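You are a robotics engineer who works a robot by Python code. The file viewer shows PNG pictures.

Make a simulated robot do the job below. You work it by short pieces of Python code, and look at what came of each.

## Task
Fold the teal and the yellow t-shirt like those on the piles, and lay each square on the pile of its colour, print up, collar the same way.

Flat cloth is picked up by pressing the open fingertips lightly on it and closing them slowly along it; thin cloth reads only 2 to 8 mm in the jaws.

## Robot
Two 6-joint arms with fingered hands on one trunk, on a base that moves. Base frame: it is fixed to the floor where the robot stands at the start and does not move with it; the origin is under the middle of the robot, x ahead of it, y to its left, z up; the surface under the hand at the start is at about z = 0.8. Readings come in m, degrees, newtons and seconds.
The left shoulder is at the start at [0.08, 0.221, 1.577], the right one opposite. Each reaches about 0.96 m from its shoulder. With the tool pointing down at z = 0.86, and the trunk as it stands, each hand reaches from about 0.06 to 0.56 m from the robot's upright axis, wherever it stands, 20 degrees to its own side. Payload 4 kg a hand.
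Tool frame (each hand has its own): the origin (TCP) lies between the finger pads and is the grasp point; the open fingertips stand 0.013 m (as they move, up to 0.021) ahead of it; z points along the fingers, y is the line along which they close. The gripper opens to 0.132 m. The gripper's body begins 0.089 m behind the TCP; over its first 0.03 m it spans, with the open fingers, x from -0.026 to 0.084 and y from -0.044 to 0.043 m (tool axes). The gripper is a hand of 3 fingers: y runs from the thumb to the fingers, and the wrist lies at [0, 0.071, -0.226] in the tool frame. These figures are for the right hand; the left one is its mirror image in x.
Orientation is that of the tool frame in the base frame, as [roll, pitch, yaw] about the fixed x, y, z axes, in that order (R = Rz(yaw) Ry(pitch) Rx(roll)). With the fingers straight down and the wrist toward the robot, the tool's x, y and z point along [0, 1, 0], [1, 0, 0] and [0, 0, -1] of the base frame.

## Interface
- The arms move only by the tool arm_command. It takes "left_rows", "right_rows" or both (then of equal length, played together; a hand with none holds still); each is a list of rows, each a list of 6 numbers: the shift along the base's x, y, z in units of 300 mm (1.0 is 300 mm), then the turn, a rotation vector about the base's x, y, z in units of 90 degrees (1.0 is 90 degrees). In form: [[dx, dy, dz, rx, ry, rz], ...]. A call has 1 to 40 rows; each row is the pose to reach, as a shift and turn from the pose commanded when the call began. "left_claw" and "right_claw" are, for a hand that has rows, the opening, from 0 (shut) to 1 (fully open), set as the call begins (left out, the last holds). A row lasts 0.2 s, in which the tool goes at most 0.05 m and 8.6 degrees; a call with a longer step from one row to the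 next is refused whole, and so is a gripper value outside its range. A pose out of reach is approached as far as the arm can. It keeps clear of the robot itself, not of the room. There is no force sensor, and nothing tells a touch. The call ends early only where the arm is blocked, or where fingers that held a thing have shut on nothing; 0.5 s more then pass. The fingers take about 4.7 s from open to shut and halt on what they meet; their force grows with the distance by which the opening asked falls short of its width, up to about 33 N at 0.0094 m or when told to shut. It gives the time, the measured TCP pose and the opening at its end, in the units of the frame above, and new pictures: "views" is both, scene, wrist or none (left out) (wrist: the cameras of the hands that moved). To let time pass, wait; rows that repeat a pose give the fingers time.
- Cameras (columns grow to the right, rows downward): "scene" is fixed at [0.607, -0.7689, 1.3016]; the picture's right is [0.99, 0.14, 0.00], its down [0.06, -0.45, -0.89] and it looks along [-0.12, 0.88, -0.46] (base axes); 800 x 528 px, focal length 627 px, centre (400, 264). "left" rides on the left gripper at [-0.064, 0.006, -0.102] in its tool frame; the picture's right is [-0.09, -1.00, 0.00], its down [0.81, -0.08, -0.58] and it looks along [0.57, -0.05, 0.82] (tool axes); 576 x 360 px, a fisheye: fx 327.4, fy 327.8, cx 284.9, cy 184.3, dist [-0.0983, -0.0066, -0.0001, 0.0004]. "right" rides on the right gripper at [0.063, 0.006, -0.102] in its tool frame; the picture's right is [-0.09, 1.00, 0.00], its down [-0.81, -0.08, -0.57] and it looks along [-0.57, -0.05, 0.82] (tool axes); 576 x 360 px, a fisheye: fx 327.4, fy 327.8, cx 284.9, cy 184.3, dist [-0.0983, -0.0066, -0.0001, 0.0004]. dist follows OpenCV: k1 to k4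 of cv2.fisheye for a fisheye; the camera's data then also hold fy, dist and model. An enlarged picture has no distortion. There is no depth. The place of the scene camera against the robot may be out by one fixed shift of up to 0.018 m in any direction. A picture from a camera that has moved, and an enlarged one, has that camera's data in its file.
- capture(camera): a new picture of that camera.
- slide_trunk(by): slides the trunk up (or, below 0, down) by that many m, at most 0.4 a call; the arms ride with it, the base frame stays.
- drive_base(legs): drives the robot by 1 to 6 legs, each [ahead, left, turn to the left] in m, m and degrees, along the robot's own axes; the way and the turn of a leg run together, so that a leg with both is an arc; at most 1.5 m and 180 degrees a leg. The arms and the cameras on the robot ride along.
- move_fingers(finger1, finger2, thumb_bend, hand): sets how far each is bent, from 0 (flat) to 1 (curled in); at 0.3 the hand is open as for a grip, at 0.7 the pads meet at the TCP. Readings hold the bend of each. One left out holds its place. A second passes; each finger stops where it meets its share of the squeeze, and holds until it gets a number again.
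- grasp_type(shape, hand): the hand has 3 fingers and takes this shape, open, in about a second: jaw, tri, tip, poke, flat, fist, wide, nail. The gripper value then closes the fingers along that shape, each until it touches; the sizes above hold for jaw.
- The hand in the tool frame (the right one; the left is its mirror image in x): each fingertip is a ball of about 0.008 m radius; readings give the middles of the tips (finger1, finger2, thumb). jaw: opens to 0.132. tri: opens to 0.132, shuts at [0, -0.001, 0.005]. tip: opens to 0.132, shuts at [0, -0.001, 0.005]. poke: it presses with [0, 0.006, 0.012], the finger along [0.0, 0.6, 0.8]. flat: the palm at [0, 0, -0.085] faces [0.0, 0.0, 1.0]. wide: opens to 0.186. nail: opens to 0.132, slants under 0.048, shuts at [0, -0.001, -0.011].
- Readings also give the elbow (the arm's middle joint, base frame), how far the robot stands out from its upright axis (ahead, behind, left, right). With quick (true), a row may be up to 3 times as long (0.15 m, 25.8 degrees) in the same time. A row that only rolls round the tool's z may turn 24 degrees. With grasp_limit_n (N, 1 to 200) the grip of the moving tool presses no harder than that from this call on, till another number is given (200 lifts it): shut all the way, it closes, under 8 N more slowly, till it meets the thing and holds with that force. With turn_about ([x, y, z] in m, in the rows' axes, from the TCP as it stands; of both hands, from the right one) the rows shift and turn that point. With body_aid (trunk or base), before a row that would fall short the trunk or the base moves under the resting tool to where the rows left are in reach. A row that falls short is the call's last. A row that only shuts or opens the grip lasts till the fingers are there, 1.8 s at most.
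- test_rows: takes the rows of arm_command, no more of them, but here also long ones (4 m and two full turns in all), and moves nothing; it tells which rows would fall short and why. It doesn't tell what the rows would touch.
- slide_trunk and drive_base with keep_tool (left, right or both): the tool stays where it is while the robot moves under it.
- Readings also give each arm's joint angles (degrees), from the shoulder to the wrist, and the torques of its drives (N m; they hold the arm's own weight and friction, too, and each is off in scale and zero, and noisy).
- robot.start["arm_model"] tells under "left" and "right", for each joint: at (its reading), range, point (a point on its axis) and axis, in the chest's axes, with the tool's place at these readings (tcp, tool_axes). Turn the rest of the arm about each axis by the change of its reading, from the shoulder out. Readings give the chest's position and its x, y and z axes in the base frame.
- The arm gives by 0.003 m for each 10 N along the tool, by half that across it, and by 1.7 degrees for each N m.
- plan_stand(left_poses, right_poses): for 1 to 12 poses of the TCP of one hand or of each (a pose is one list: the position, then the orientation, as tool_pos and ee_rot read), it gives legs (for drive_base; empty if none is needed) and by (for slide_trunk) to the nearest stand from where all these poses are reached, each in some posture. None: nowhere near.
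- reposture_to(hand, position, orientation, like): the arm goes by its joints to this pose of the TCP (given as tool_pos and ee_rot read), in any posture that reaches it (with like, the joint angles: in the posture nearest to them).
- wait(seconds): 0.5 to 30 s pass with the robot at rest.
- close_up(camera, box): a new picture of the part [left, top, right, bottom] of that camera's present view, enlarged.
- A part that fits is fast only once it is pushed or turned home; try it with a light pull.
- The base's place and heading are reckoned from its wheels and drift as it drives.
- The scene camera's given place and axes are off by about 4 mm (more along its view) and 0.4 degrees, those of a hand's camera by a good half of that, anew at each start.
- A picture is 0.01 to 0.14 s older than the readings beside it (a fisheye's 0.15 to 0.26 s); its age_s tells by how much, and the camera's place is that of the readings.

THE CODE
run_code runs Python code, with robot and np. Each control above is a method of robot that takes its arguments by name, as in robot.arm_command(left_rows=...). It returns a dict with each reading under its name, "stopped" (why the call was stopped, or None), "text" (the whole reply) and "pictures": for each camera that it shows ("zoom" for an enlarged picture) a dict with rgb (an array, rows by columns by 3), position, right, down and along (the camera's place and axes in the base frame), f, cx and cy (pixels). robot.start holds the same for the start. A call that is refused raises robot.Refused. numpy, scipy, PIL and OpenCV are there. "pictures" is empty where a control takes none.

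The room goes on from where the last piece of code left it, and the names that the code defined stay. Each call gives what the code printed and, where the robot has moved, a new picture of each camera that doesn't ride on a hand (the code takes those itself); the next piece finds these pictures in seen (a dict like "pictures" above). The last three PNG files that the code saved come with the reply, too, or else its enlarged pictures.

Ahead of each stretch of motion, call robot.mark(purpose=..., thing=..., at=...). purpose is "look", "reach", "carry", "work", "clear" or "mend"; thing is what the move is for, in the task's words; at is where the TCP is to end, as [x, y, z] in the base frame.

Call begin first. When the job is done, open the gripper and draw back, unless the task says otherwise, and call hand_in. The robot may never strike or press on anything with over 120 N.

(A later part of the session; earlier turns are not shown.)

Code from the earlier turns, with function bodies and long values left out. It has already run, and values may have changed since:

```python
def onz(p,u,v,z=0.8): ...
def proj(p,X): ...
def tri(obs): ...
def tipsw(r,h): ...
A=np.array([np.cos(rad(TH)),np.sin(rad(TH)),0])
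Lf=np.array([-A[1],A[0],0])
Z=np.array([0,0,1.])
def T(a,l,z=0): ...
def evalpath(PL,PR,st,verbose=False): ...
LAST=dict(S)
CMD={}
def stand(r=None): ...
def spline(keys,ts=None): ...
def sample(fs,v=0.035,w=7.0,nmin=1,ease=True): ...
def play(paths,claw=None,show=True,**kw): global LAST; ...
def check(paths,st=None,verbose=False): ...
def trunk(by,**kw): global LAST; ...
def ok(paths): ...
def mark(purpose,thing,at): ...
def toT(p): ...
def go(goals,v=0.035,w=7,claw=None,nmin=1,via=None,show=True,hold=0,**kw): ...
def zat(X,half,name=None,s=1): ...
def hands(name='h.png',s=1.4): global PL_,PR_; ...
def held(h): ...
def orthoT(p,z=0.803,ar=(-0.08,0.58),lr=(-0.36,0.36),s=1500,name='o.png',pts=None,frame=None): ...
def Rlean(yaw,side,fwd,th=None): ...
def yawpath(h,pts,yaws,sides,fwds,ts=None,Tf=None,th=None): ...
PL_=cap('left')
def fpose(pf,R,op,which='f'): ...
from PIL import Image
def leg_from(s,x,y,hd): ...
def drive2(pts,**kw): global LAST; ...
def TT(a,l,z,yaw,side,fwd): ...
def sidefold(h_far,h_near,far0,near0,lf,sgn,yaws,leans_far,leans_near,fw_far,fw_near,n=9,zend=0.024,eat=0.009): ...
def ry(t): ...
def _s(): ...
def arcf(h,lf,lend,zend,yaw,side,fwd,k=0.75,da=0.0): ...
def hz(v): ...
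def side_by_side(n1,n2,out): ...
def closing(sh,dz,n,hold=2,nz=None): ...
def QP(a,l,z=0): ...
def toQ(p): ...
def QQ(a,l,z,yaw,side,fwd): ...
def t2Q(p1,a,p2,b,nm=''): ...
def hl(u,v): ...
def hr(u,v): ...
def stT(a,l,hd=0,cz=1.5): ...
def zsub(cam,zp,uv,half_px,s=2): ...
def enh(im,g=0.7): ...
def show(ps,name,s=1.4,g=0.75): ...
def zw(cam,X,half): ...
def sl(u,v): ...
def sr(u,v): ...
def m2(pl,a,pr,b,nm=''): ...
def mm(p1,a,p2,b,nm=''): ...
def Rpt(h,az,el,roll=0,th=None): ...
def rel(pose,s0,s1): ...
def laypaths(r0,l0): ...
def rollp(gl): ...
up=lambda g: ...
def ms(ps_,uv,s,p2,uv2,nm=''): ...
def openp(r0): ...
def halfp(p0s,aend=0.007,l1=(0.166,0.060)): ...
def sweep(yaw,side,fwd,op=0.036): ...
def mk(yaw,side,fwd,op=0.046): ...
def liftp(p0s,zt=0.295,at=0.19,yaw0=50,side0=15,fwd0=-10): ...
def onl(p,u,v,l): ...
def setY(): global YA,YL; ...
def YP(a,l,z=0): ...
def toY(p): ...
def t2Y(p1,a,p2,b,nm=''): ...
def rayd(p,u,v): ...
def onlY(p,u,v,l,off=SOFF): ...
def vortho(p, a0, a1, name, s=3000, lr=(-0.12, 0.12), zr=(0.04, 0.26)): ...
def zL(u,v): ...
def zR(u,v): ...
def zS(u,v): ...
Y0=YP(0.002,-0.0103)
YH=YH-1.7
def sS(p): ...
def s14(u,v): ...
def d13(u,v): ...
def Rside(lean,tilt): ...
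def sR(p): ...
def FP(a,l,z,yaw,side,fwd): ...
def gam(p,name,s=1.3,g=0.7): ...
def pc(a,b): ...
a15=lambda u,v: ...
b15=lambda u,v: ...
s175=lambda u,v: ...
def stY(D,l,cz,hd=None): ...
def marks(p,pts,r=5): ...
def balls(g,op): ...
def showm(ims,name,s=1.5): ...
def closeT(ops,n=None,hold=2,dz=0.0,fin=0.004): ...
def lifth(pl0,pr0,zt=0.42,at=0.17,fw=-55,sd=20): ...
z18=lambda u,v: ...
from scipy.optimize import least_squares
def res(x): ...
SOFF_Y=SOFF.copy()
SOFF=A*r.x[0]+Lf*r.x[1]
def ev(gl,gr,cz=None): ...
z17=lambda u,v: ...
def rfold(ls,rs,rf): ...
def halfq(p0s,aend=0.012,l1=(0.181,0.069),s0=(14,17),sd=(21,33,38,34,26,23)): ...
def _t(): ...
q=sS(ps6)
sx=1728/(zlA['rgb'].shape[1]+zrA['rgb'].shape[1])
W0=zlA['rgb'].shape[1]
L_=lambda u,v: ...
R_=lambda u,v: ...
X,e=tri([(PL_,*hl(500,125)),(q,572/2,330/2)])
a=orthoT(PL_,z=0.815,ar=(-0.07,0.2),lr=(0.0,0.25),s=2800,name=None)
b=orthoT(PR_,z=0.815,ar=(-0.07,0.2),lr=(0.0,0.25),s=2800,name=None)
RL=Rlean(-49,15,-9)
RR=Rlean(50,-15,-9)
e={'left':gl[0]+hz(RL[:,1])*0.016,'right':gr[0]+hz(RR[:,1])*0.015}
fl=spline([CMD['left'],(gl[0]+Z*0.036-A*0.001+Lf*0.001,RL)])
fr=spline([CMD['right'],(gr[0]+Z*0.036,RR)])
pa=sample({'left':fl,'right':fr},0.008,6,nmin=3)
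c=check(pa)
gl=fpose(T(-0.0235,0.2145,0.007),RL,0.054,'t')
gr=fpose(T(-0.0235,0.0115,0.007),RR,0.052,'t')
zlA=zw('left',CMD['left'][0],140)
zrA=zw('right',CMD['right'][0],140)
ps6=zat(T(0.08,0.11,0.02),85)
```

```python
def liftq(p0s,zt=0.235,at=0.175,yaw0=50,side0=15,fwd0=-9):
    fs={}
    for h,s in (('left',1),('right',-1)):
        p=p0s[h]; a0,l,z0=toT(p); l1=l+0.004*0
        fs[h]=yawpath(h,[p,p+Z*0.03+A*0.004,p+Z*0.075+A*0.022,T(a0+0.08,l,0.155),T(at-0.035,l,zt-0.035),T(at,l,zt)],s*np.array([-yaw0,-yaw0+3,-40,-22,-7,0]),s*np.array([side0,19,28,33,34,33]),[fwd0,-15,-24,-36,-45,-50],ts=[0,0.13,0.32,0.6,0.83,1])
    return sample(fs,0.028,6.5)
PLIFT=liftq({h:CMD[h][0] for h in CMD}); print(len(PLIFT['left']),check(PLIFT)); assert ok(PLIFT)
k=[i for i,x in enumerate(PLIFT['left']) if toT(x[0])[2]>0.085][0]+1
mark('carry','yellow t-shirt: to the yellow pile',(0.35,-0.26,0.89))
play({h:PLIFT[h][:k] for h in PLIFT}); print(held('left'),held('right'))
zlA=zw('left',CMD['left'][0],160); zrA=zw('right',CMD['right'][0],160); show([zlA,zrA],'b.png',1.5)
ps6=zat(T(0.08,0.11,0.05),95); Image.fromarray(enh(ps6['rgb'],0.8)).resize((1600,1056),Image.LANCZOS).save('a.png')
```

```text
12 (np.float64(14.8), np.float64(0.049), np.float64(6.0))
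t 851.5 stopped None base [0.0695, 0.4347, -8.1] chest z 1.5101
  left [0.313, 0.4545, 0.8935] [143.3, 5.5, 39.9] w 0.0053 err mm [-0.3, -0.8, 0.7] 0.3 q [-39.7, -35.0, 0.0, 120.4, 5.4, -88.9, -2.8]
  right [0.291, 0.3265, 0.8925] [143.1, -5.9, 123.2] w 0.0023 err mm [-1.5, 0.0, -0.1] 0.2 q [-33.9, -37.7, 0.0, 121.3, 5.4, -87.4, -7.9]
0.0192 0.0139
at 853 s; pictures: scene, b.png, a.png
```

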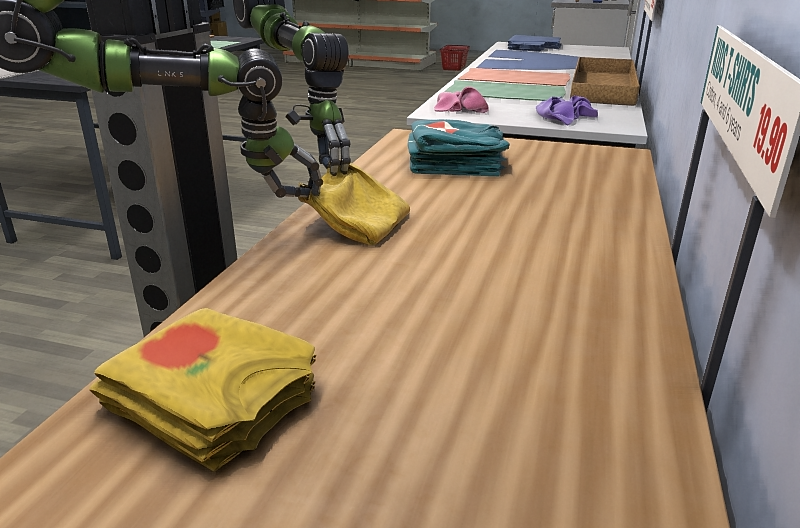

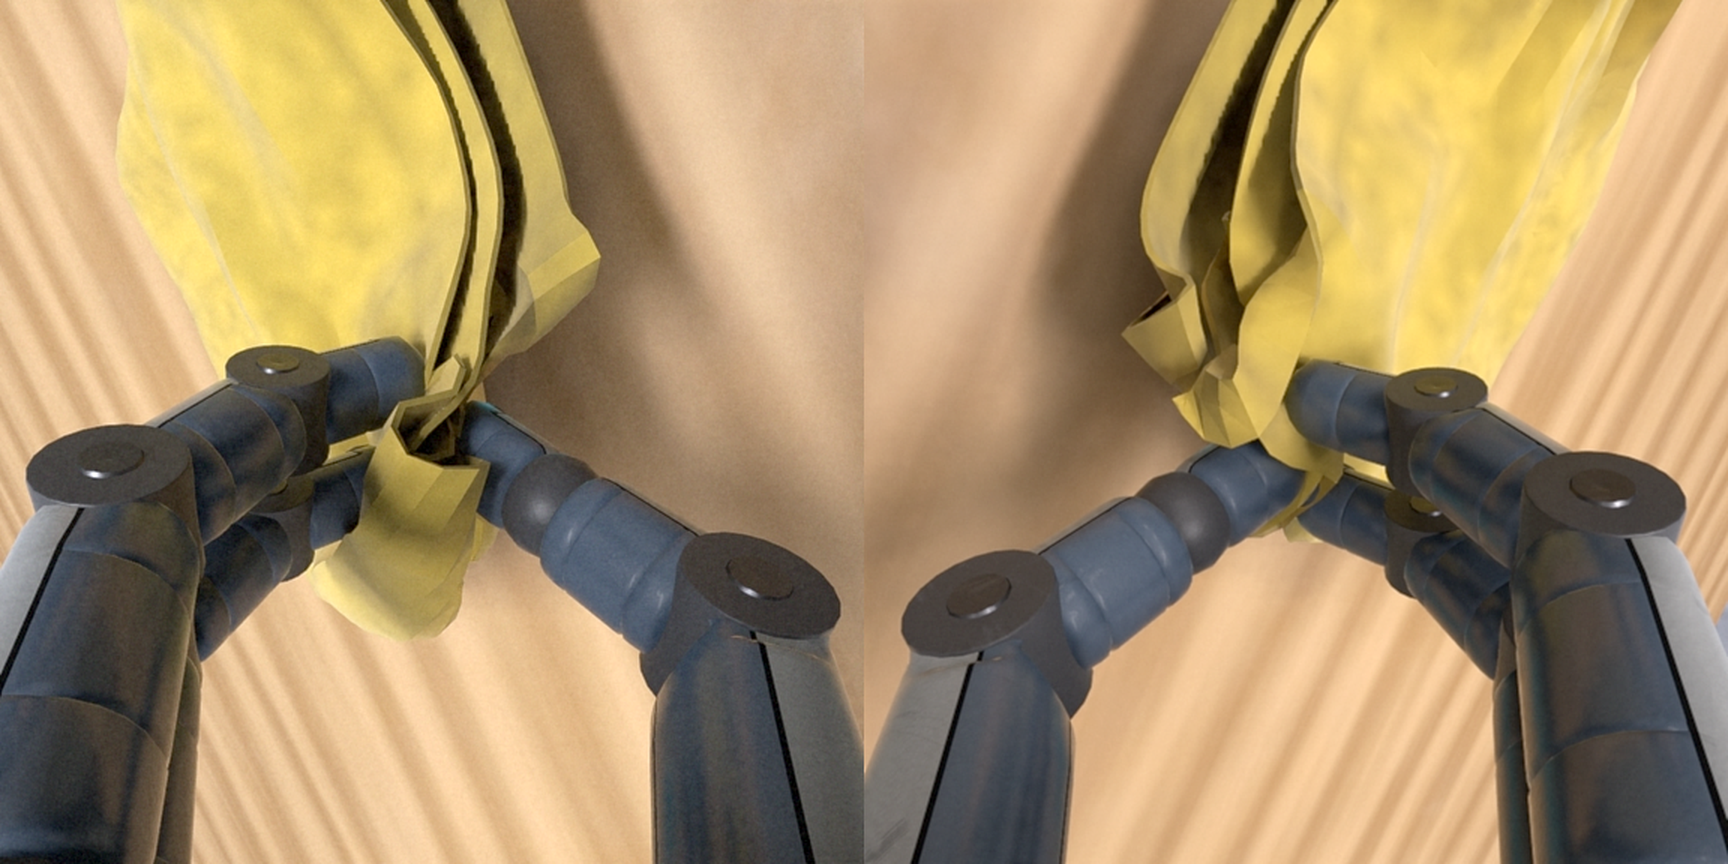

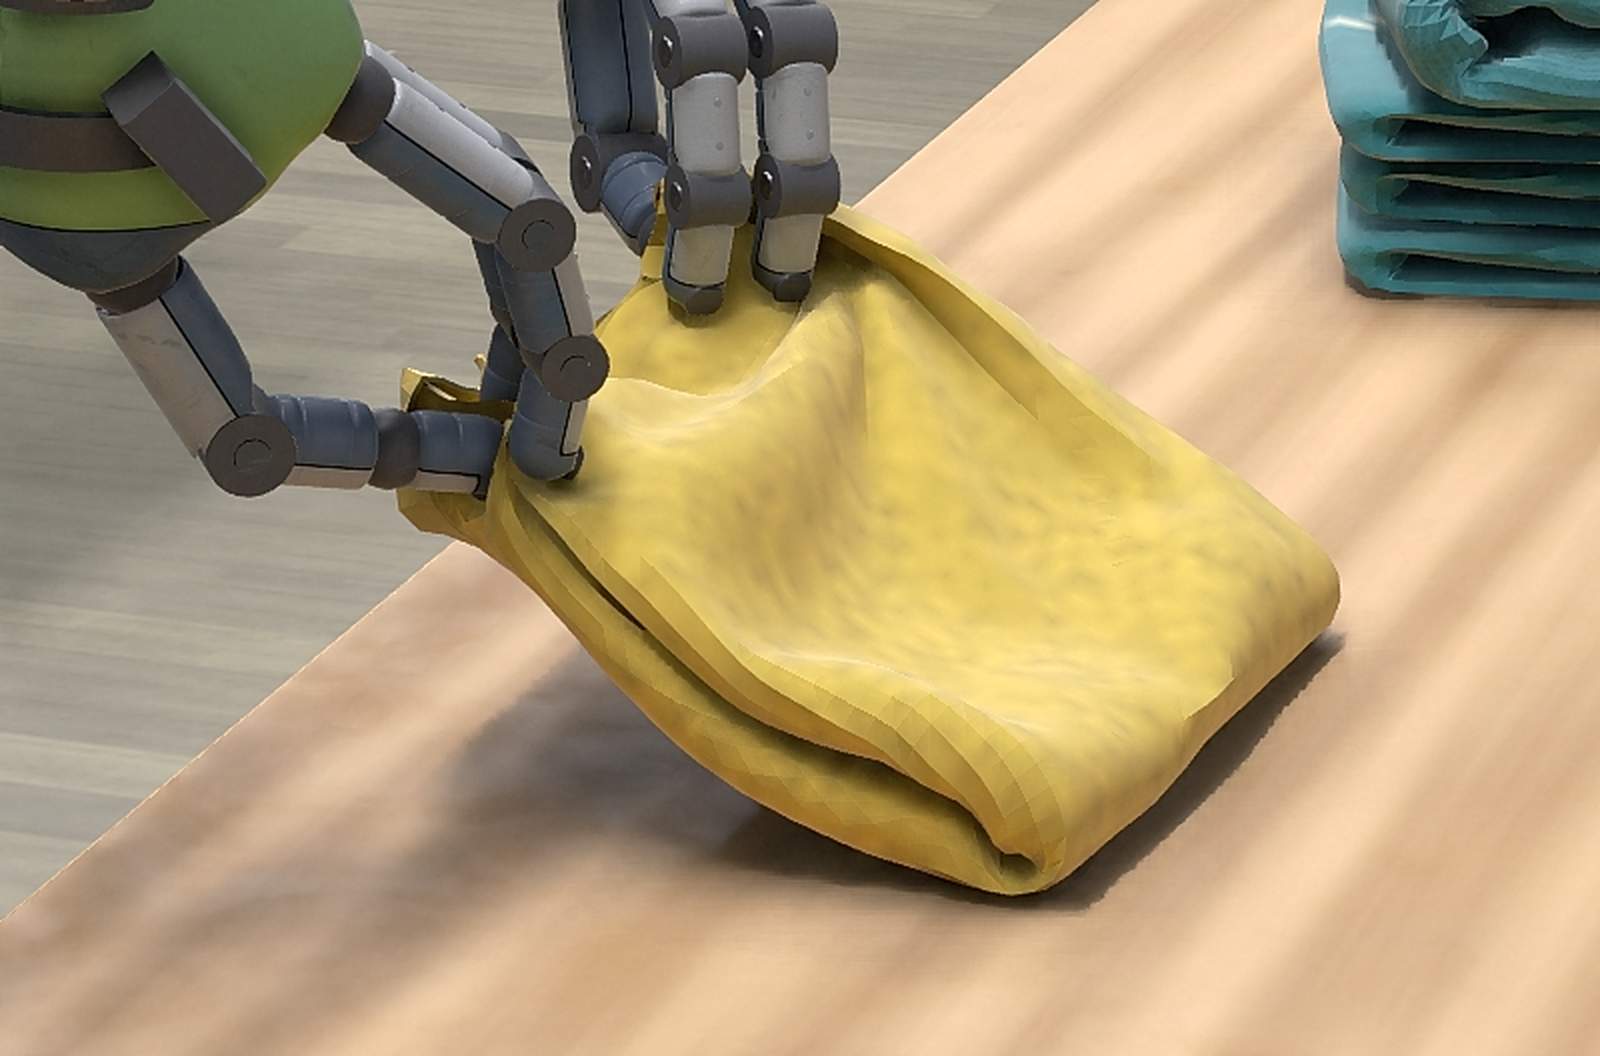

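```python
pa={h:PLIFT[h][k:] for h in PLIFT}; assert ok(pa)
play(pa,show=False); trunk(0.06); print(held('left'),held('right'),[toT(CMD[h][0]) for h in CMD])
hands(); ps6=zat(T(0.17,0.11,0.2),110); Image.fromarray(enh(ps6['rgb'],0.8)).resize((1400,924),Image.LANCZOS).save('a.png')
psP=zat(YP(0.11,0,0.04),135)
qY=dict(psP); qY['position']=np.array(psP['position'])+SOFF_Y
orthoT(qY,z=0.857,ar=(-0.04,0.26),lr=(-0.14,0.14),s=2800,name='o3.png',frame=(Y0,YA,YL))
```

```text
t 860.1 stopped None base [0.0695, 0.4347, -8.1] chest z 1.5703
  left [0.4548, 0.4335, 1.0945] [124.9, 28.6, 66.4] w 0.0061 err mm [0.0, 0.0, 0.0] 0.0 q [-12.7, -29.0, 0.0, 131.1, 28.4, -86.9, 3.3]
  right [0.4352, 0.3057, 1.0938] [124.8, -28.3, 97.0] w 0.0027 err mm [0.0, 0.0, 0.0] 0.0 q [-6.7, -30.2, 0.0, 131.7, 29.4, -88.8, -1.6]
0.0181 0.0128 [array([0.1752, 0.1767, 0.2945]), array([0.1743, 0.0474, 0.2938])]
at 860 s; pictures: scene, h.png, a.png, o3.png
```

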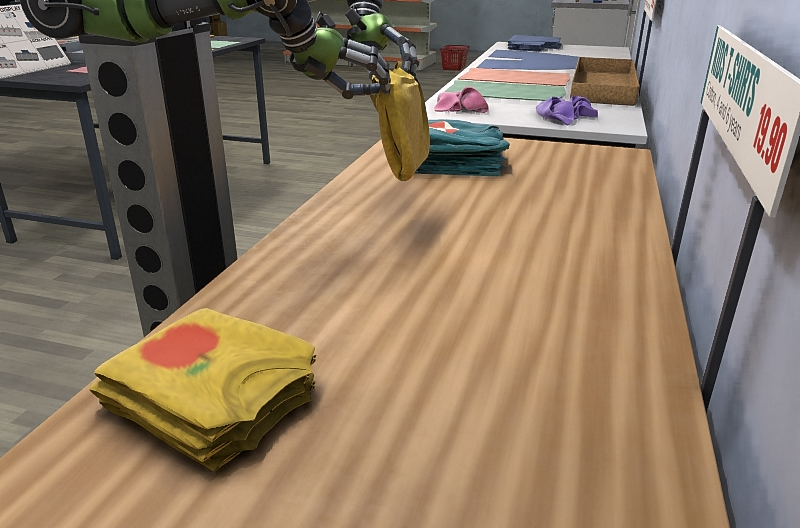

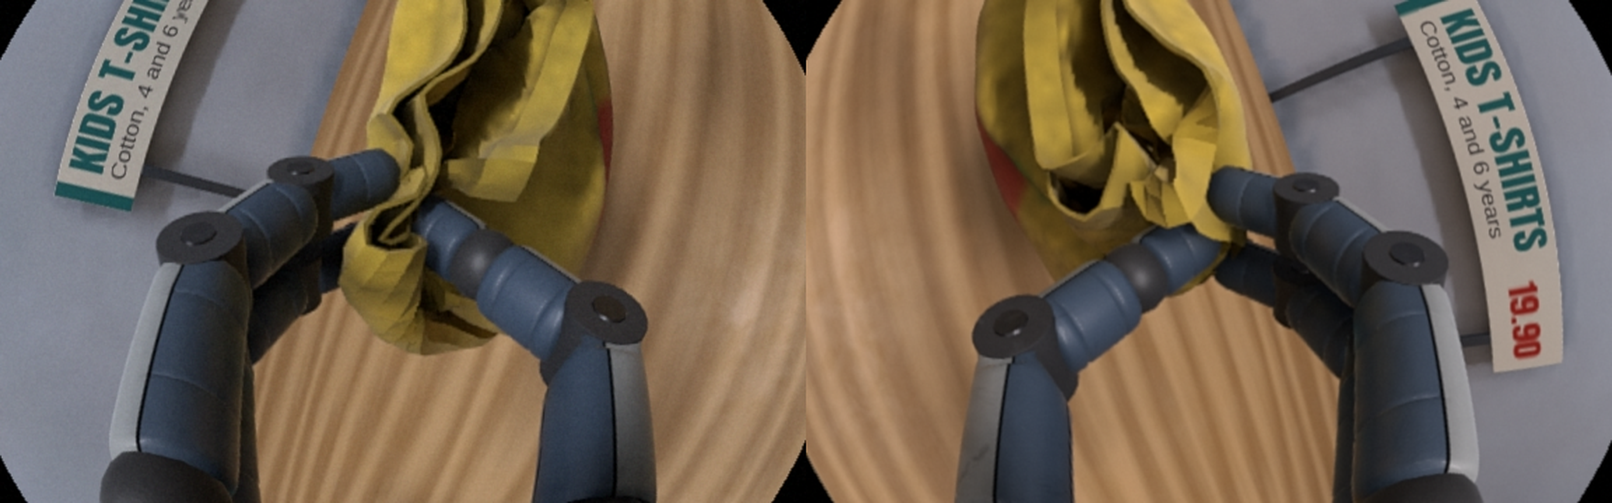

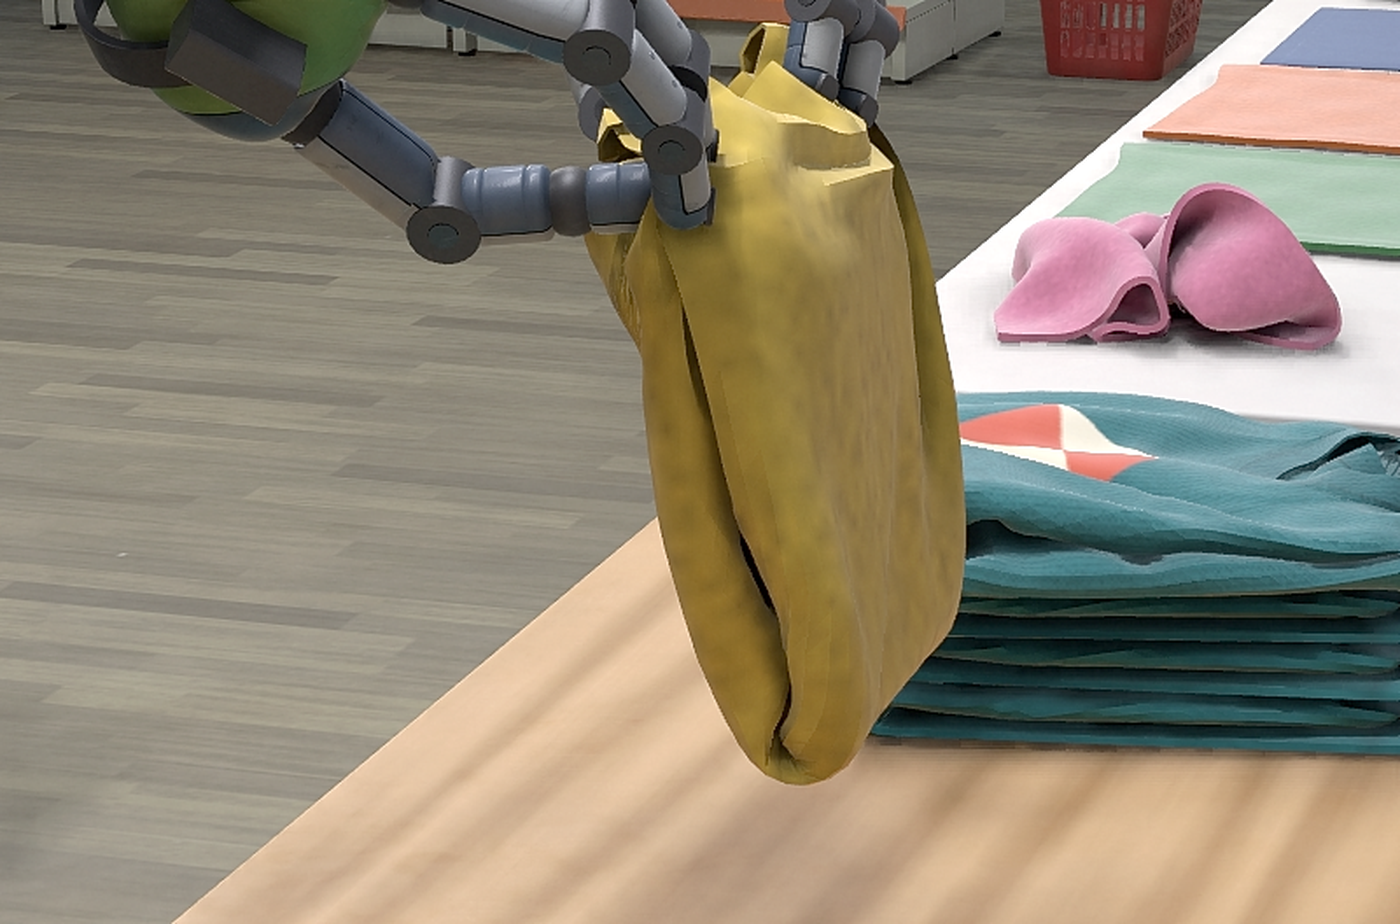

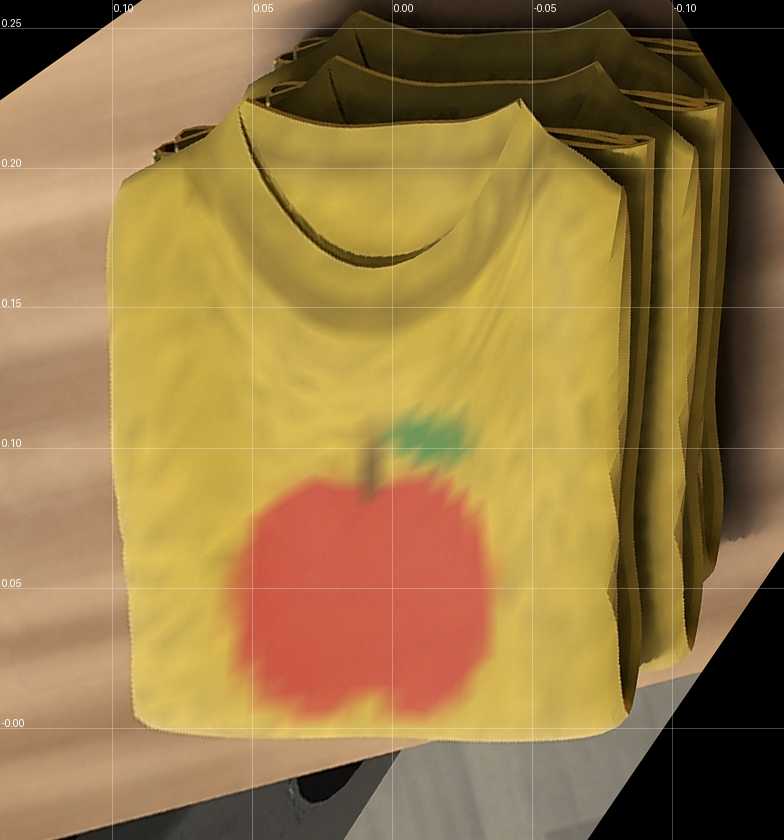

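```python
Y0_old=Y0.copy(); Y0=Y0+SOFF+YL*0.005; SOFF_T=SOFF.copy(); SOFF=SOFF_T+SOFF_Y
tg=YP(-0.335,0.008,0)
mark('carry','yellow t-shirt: to the yellow pile',YP(0.05,-0.065,0.295))
drive2([(tg[0],tg[1],YH)])
print(held('left'),held('right'),[np.round(toY(CMD[h][0]),3) for h in CMD])
hands(); ps6=zat(YP(0.08,0.0,0.15),260); Image.fromarray(enh(ps6['rgb'],0.8)).resize((1400,924),Image.LANCZOS).save('a.png')
a=orthoT(PL_,z=0.857,ar=(-0.06,0.26),lr=(-0.14,0.14),s=2500,name=None,frame=(Y0,YA,YL)); b=orthoT(PR_,z=0.857,ar=(-0.06,0.26),lr=(-0.14,0.14),s=2500,name=None,frame=(Y0,YA,YL))
Image.fromarray(enh(np.hstack([np.array(a),np.array(b)]),0.8)).save('oo.png')
for h in ('left','right'): print(h,[np.round(proj(sS(ps6),x)*1.75).tolist() for x in tipsw(LAST,h)])
```

```text
legs [[-0.045, -0.44, -15.3]]
t 863.9 stopped None base [-0.0968, 0.0166, -23.0] chest z 1.57
  left [0.2762, -0.0848, 1.0953] [124.9, 28.6, 51.3] w 0.0061 err mm [0.0, 0.0, 0.0] 0.0 q [-12.7, -29.0, 0.0, 131.3, 28.4, -87.0, 3.4]
  right [0.2237, -0.2032, 1.0952] [124.7, -28.4, 81.8] w 0.0027 err mm [0.0, 0.0, 0.0] 0.0 q [-6.7, -30.2, 0.0, 132.0, 29.4, -88.9, -1.5]
0.0177 0.0128 [array([0.047, 0.054, 0.295]), array([ 0.046, -0.075,  0.295])]
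left [[478.0, 112.0], [529.0, 122.0], [483.0, 141.0]]
right [[247.0, 178.0], [218.0, 227.0], [225.0, 216.0]]
at 864 s; pictures: scene, h.png, a.png, oo.png
```

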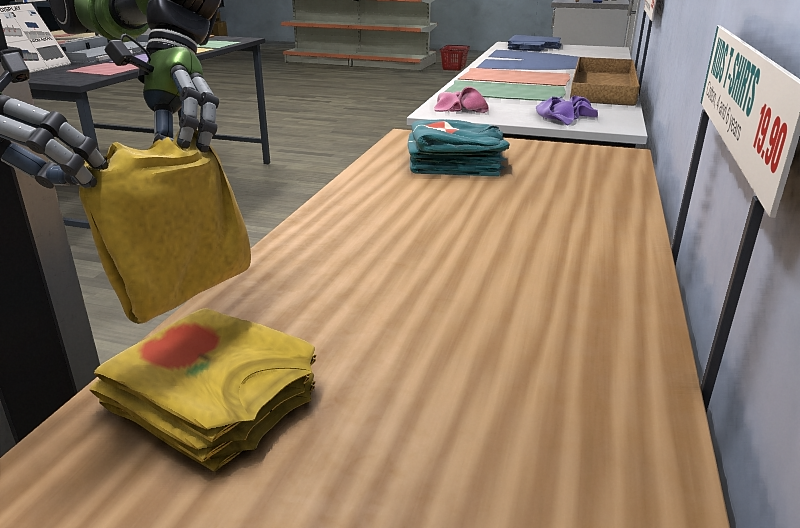

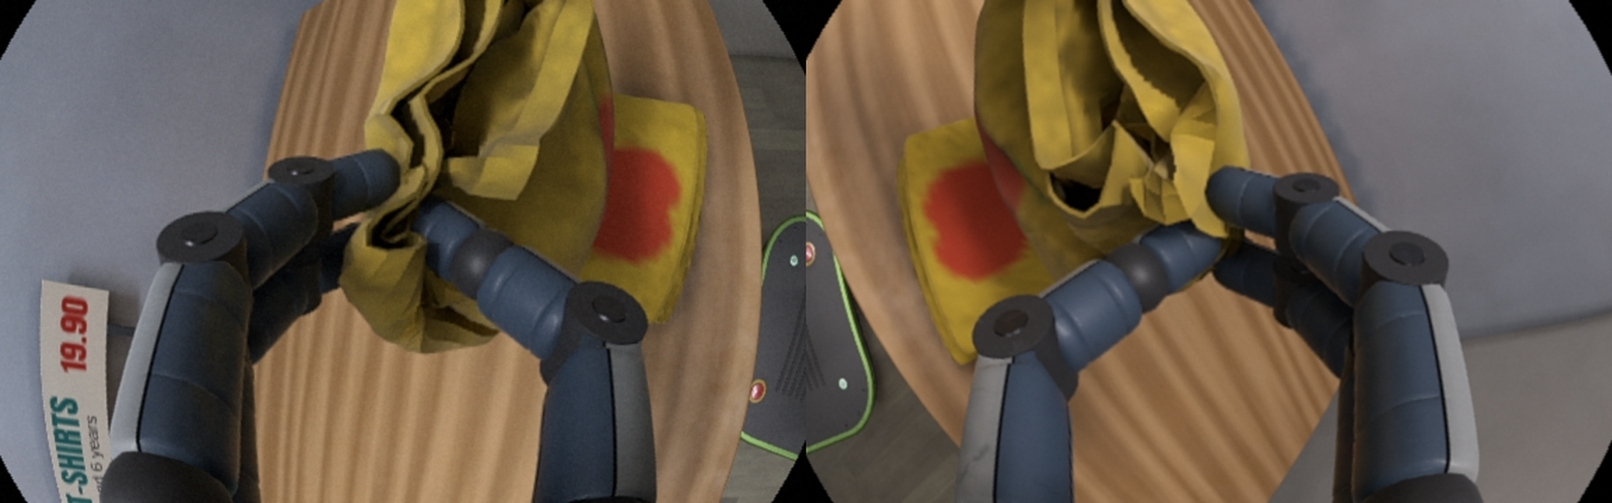

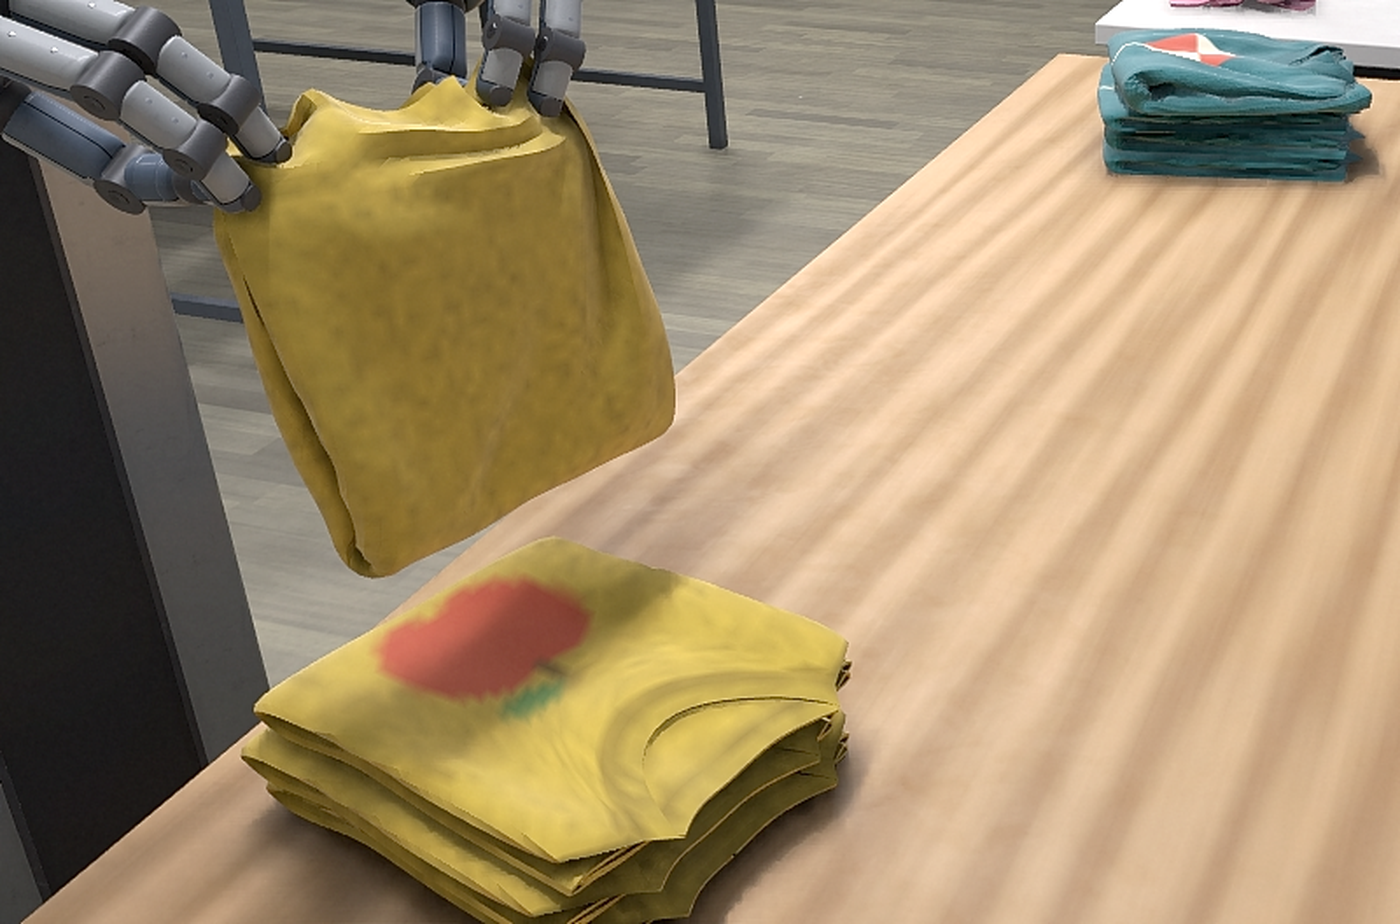

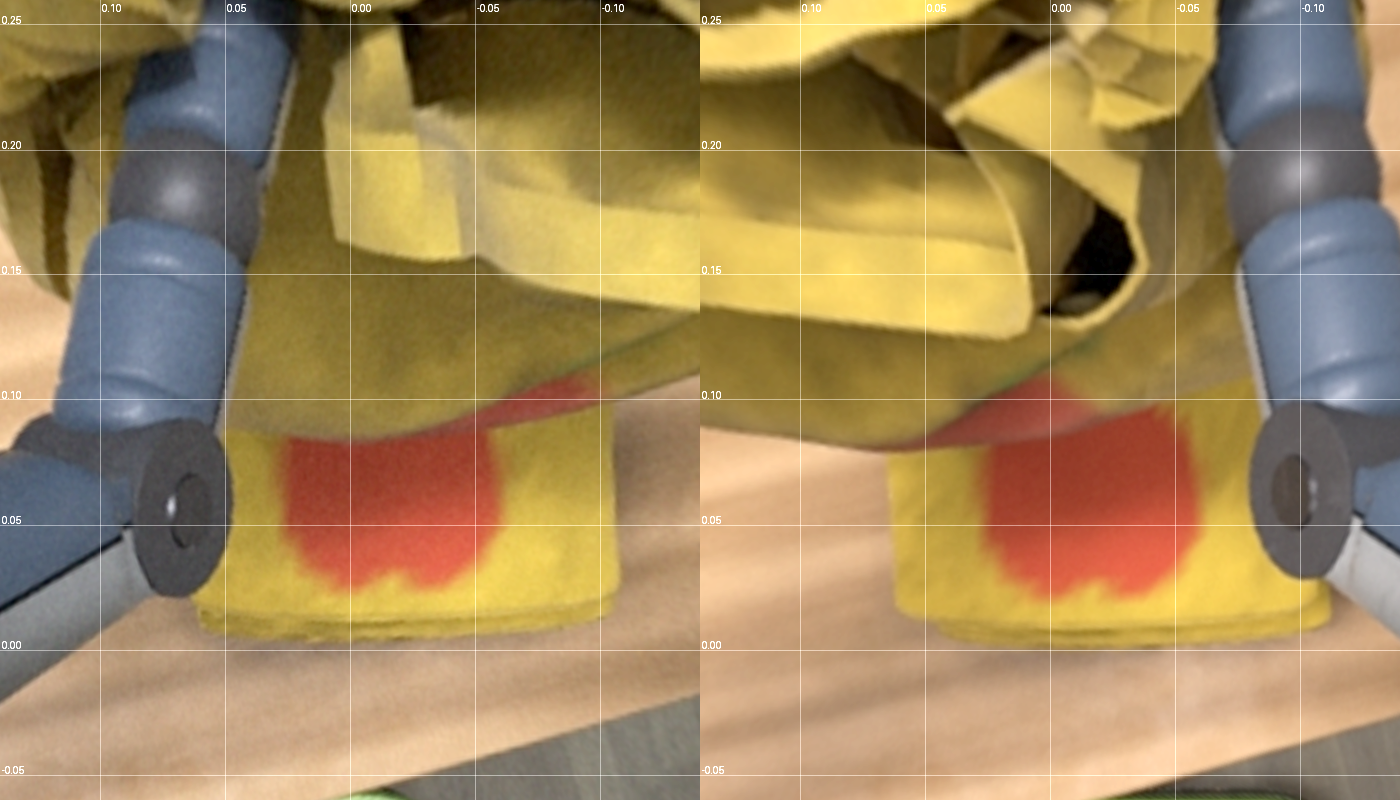

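```python
zlA=zw('left',YP(0.04,-0.02,0.057),90); zrA=zw('right',YP(0.04,-0.02,0.057),90); show([zlA,zrA],'b.png',1.5)
zsP=zat(YP(0.10,-0.0,0.05),135); Image.fromarray(enh(zsP['rgb'],0.8)).resize((1400,924),Image.LANCZOS).save('a.png')
zsH=zat(YP(0.047,-0.01,0.28),130); Image.fromarray(enh(zsH['rgb'],0.8)).resize((1400,924),Image.LANCZOS).save('c.png')
for h in ('left','right'): print(h,[np.round(proj(zsH,x)*1.75).tolist() for x in tipsw(LAST,h)])
```

```text
left [[909.0, 297.0], [1007.0, 318.0], [916.0, 355.0]]
right [[462.0, 421.0], [407.0, 515.0], [419.0, 496.0]]
at 864 s; pictures: b.png, a.png, c.png
```

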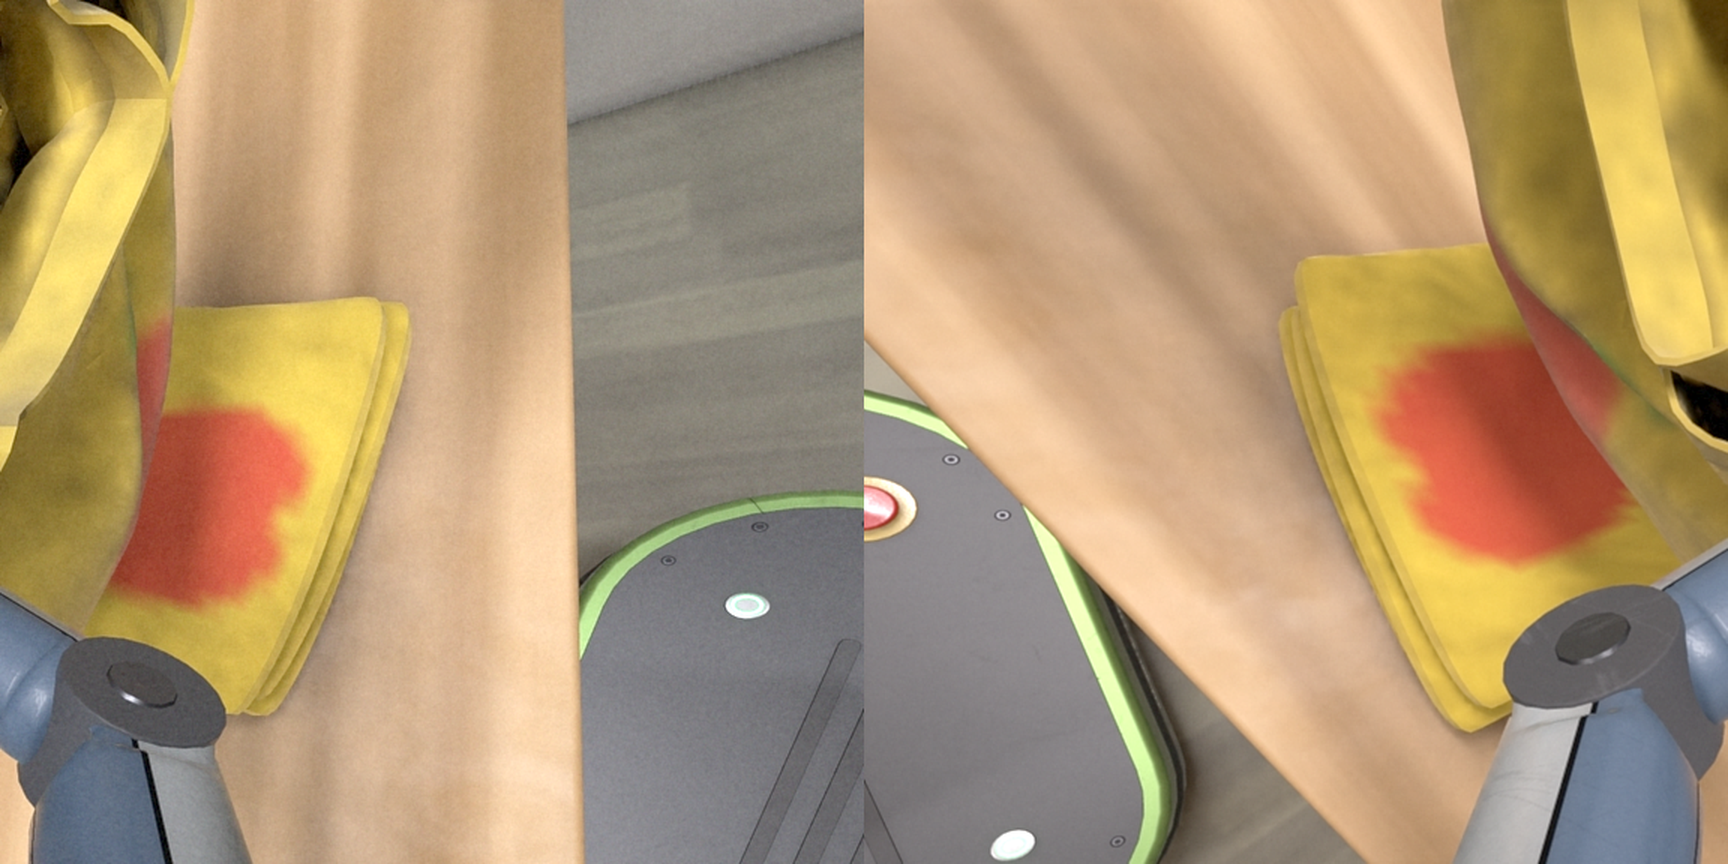

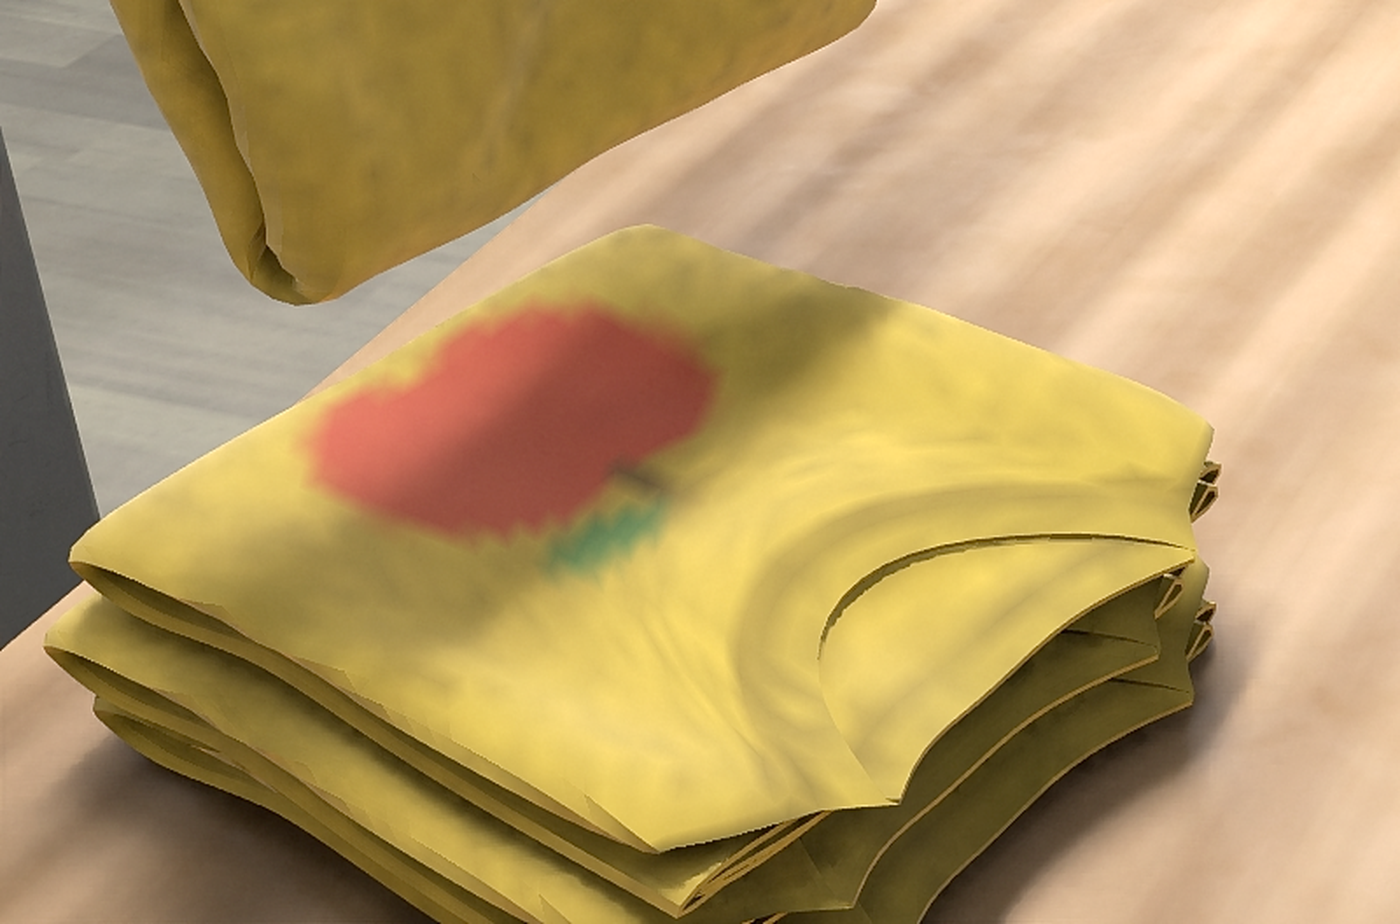

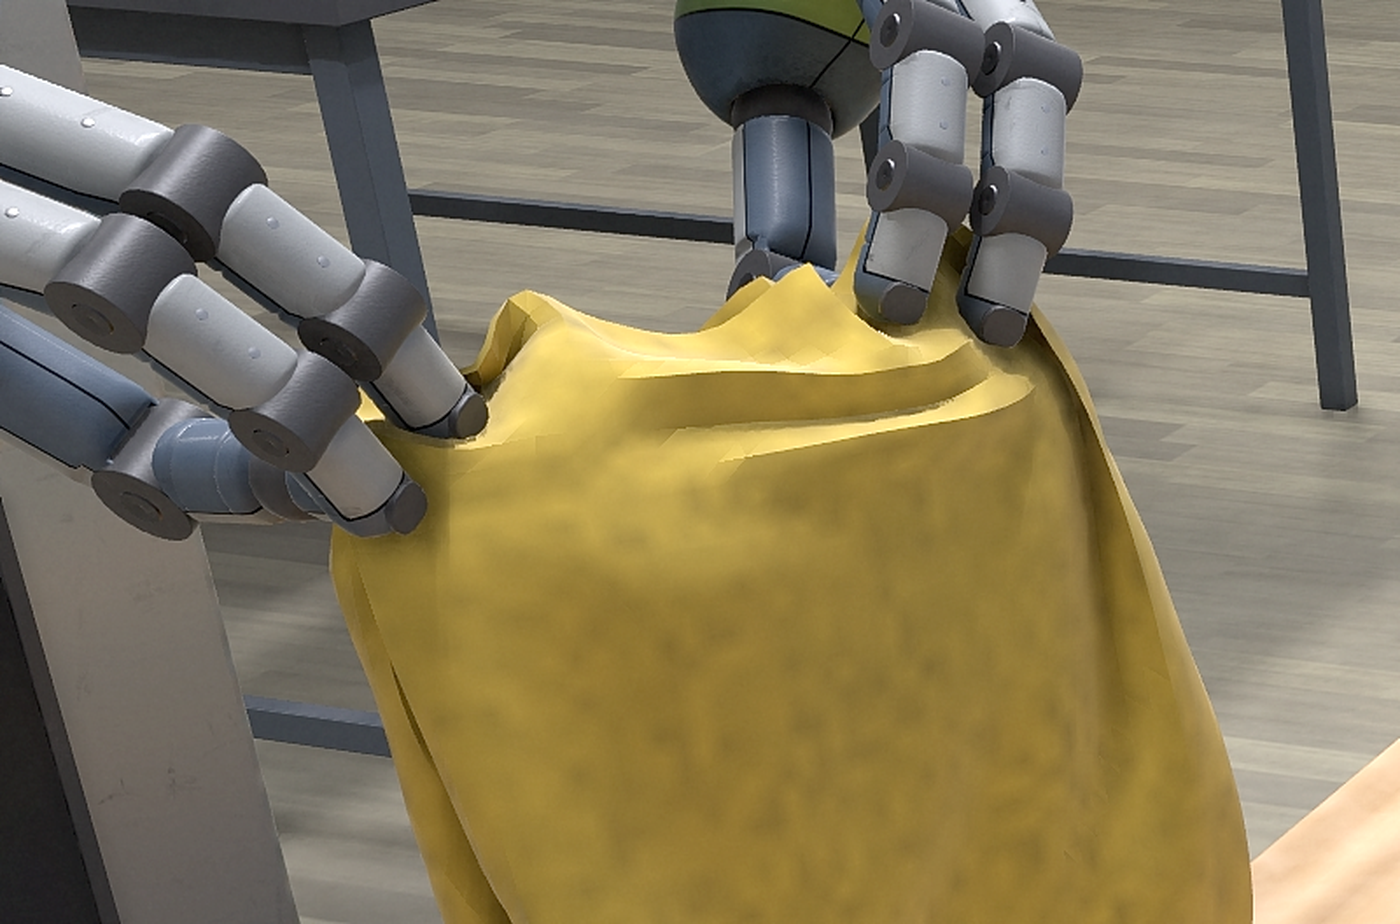

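```python
Xn=t2Y(zlA,a15(272,518),zrA,b15(1424,478),'notch'); Xr=t2Y(zlA,a15(378,299),zrA,b15(1487,708),'fold R'); Xl=t2Y(zlA,a15(240,714),zrA,b15(1303,259),'fold L')
Xr2=t2Y(zlA,a15(407,305),zrA,b15(1468,731),'fold R 2nd')
tl=tipsw(LAST,'left'); tr=tipsw(LAST,'right')
obs=[(zsP,Xn,(425,372)),(zsP,Xr,(74,556)),(zsP,Xr2,(47,645)),(zsH,tl[0],(893,290)),(zsH,tl[1],(992,312)),(zsH,tr[0],(440,402)),(zsH,tr[1],(378,497))]
def res(x):
    out=[]
    for p,X,uv in obs:
        q=dict(p); q['position']=np.array(p['position'])+YA*x[0]+YL*x[1]+Z*x[2]; out.append(proj(q,X)*1.75-np.array(uv))
    return np.concatenate(out+[[x[2]*3000]])
r=least_squares(res,[0,0,0],x_scale=0.01); print(r.x.round(4),r.fun.round())
SOFF=YA*r.x[0]+YL*r.x[1]+Z*r.x[2]
q=sS(zsP); cs={}
for nm,uv,z in (('fold R',(74,556),0.052),('fold L',(640,226),0.056),('sh R',(657,851),0.053),('sh L',(1212,430),0.053),('neck R',(902,802),0.053),('neck L',(1195,556),0.053),('notch',(425,372),0.057),('stem',(612,468),0.057)):
    cs[nm]=onz(q,uv[0]/1.75,uv[1]/1.75,0.8+z); print(nm,np.round(toY(cs[nm]),4))
```

```text
notch [ 0.0326 -0.0188  0.041 ] [0.0013 0.0013]
fold R [ 0.0232 -0.1084  0.0509] [0.0014 0.0014]
fold L [0.0186 0.0641 0.0479] [0.0004 0.0004]
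fold R 2nd [ 0.0178 -0.1165  0.0287] [0.0006 0.0006]
[ 0.0217 -0.0099  0.0023] [  5.  40.  11.  -6.  13.  -7. -16.  -8. -18. -10.  -1.  -2.   7.  -6.
   7.]
fold R [ 0.0245 -0.1119  0.052 ]
fold L [0.0295 0.0574 0.056 ]
sh R [ 0.2154 -0.1121  0.053 ]
sh L [0.2181 0.0662 0.053 ]
neck R [ 0.2477 -0.0747  0.053 ]
neck L [0.2466 0.024  0.053 ]
notch [ 0.0386 -0.022   0.057 ]
stem [ 0.1098 -0.0263  0.057 ]
at 864 s; pictures: none, as the robot has not moved
```

```python
Y0=Y0+YA*0.020-YL*0.024; YH=YH+1.0; setY()
print('base',np.round(toY(np.r_[stand()[:2],0.8]),3),stand()[2]-YH,[np.round(toY(CMD[h][0]),3) for h in CMD])
for nm in cs: print(nm,np.round(toY(cs[nm]),3),end='; ')
print()
def onaY(p,u,v,a):
    o=np.array(p['position'])+SOFF; dd=rayd(p,u,v); t=(a-toY(o)[0])/(dd@YA); return toY(o+dd*t)
for l in (-0.07,-0.06,-0.05): print('bottom R',np.round(onlY(zsP,300/1.75,304/1.75,l,SOFF),3))
for l in (0.10,0.11,0.12): print('bottom L',np.round(onlY(ps6,668/1.75,430/1.75,l,SOFF),3))
HS=0.0648; DL=-0.002
def down1():
    fs={}
    for h,s in (('left',1),('right',-1)):
        pts=[CMD[h][0]]+[YP(a,s*HS+DL+dl,z) for a,dl,z in ((-0.005,0.003,0.268),(-0.026,0,0.245),(-0.031,0,0.232))]
        fs[h]=yawpath(h,pts,np.array([-0.5,-0.2,0,0]),s*np.array([33,32,31,30]),[-50,-50,-49,-48],ts=[0,0.58,0.85,1],th=YH)
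    return sample(fs,0.02,6)
pa=down1(); print(len(pa['left']),check(pa),ok(pa))
```

```text
base [-0.355  0.03   0.   ] -0.6000000000000014 [array([0.029, 0.078, 0.295]), array([ 0.025, -0.052,  0.295])]
fold R [ 0.003 -0.088  0.052]; fold L [0.011 0.081 0.056]; sh R [ 0.194 -0.092  0.053]; sh L [0.2   0.087 0.053]; neck R [ 0.227 -0.055  0.053]; neck L [0.227 0.044 0.053]; notch [0.019 0.002 0.057]; stem [ 0.09  -0.004  0.057]; 
bottom R [ 0.082 -0.07   0.137]
bottom R [ 0.067 -0.06   0.127]
bottom R [ 0.052 -0.05   0.116]
bottom L [0.086 0.1   0.131]
bottom L [0.075 0.11  0.123]
bottom L [0.065 0.12  0.116]
6 (np.float64(15.0), np.float64(0.05), np.float64(4.0)) True
at 864 s; pictures: scene
```

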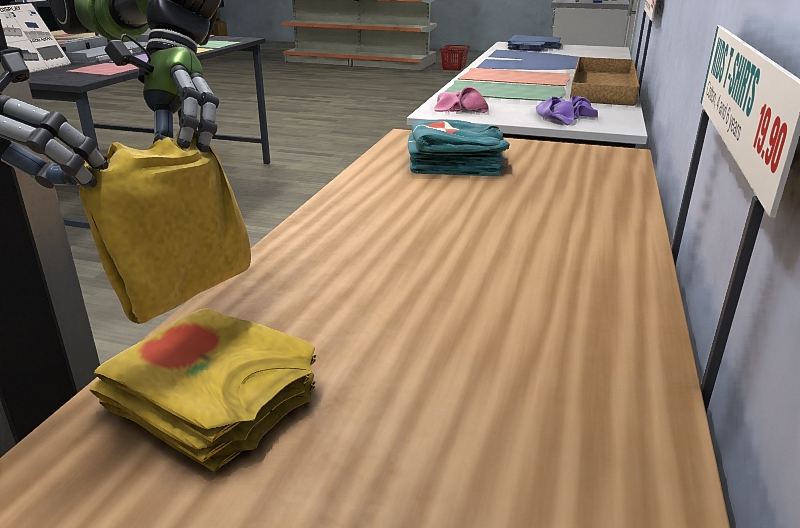

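```python
DL=-0.009
pa=down1(); c=check(pa); print(c); assert c[0]>2 and ok(pa)
mark('carry','yellow t-shirt: lay it on the yellow pile',YP(0.168,-HS,0.09))
play(pa); print(held('left'),held('right'))
hands(); ps6=zat(YP(0.06,0.0,0.13),200); Image.fromarray(enh(ps6['rgb'],0.8)).resize((1400,924),Image.LANCZOS).save('a.png')
zlA=zw('left',YP(0.01,0,0.07),110); zrA=zw('right',YP(0.01,0,0.07),110); show([zlA,zrA],'b.png',1.5)
```

```text
(np.float64(15.0), np.float64(0.05), np.float64(4.7))
t 866.1 stopped None base [-0.0967, 0.0167, -23.0] chest z 1.57
  left [0.2129, -0.0814, 1.0325] [127.6, 26.4, 54.3] w 0.0061 err mm [0.4, 1.1, 0.5] 0.3 q [-30.3, -36.0, 0.0, 125.9, 21.7, -70.3, 16.8]
  right [0.1633, -0.2009, 1.0324] [127.9, -26.2, 80.7] w 0.0027 err mm [0.2, 1.4, 0.4] 0.1 q [-2.7, -38.6, 0.0, 127.2, 28.0, -81.6, -10.7]
0.0177 0.0128
at 866 s; pictures: scene, h.png, a.png, b.png
```

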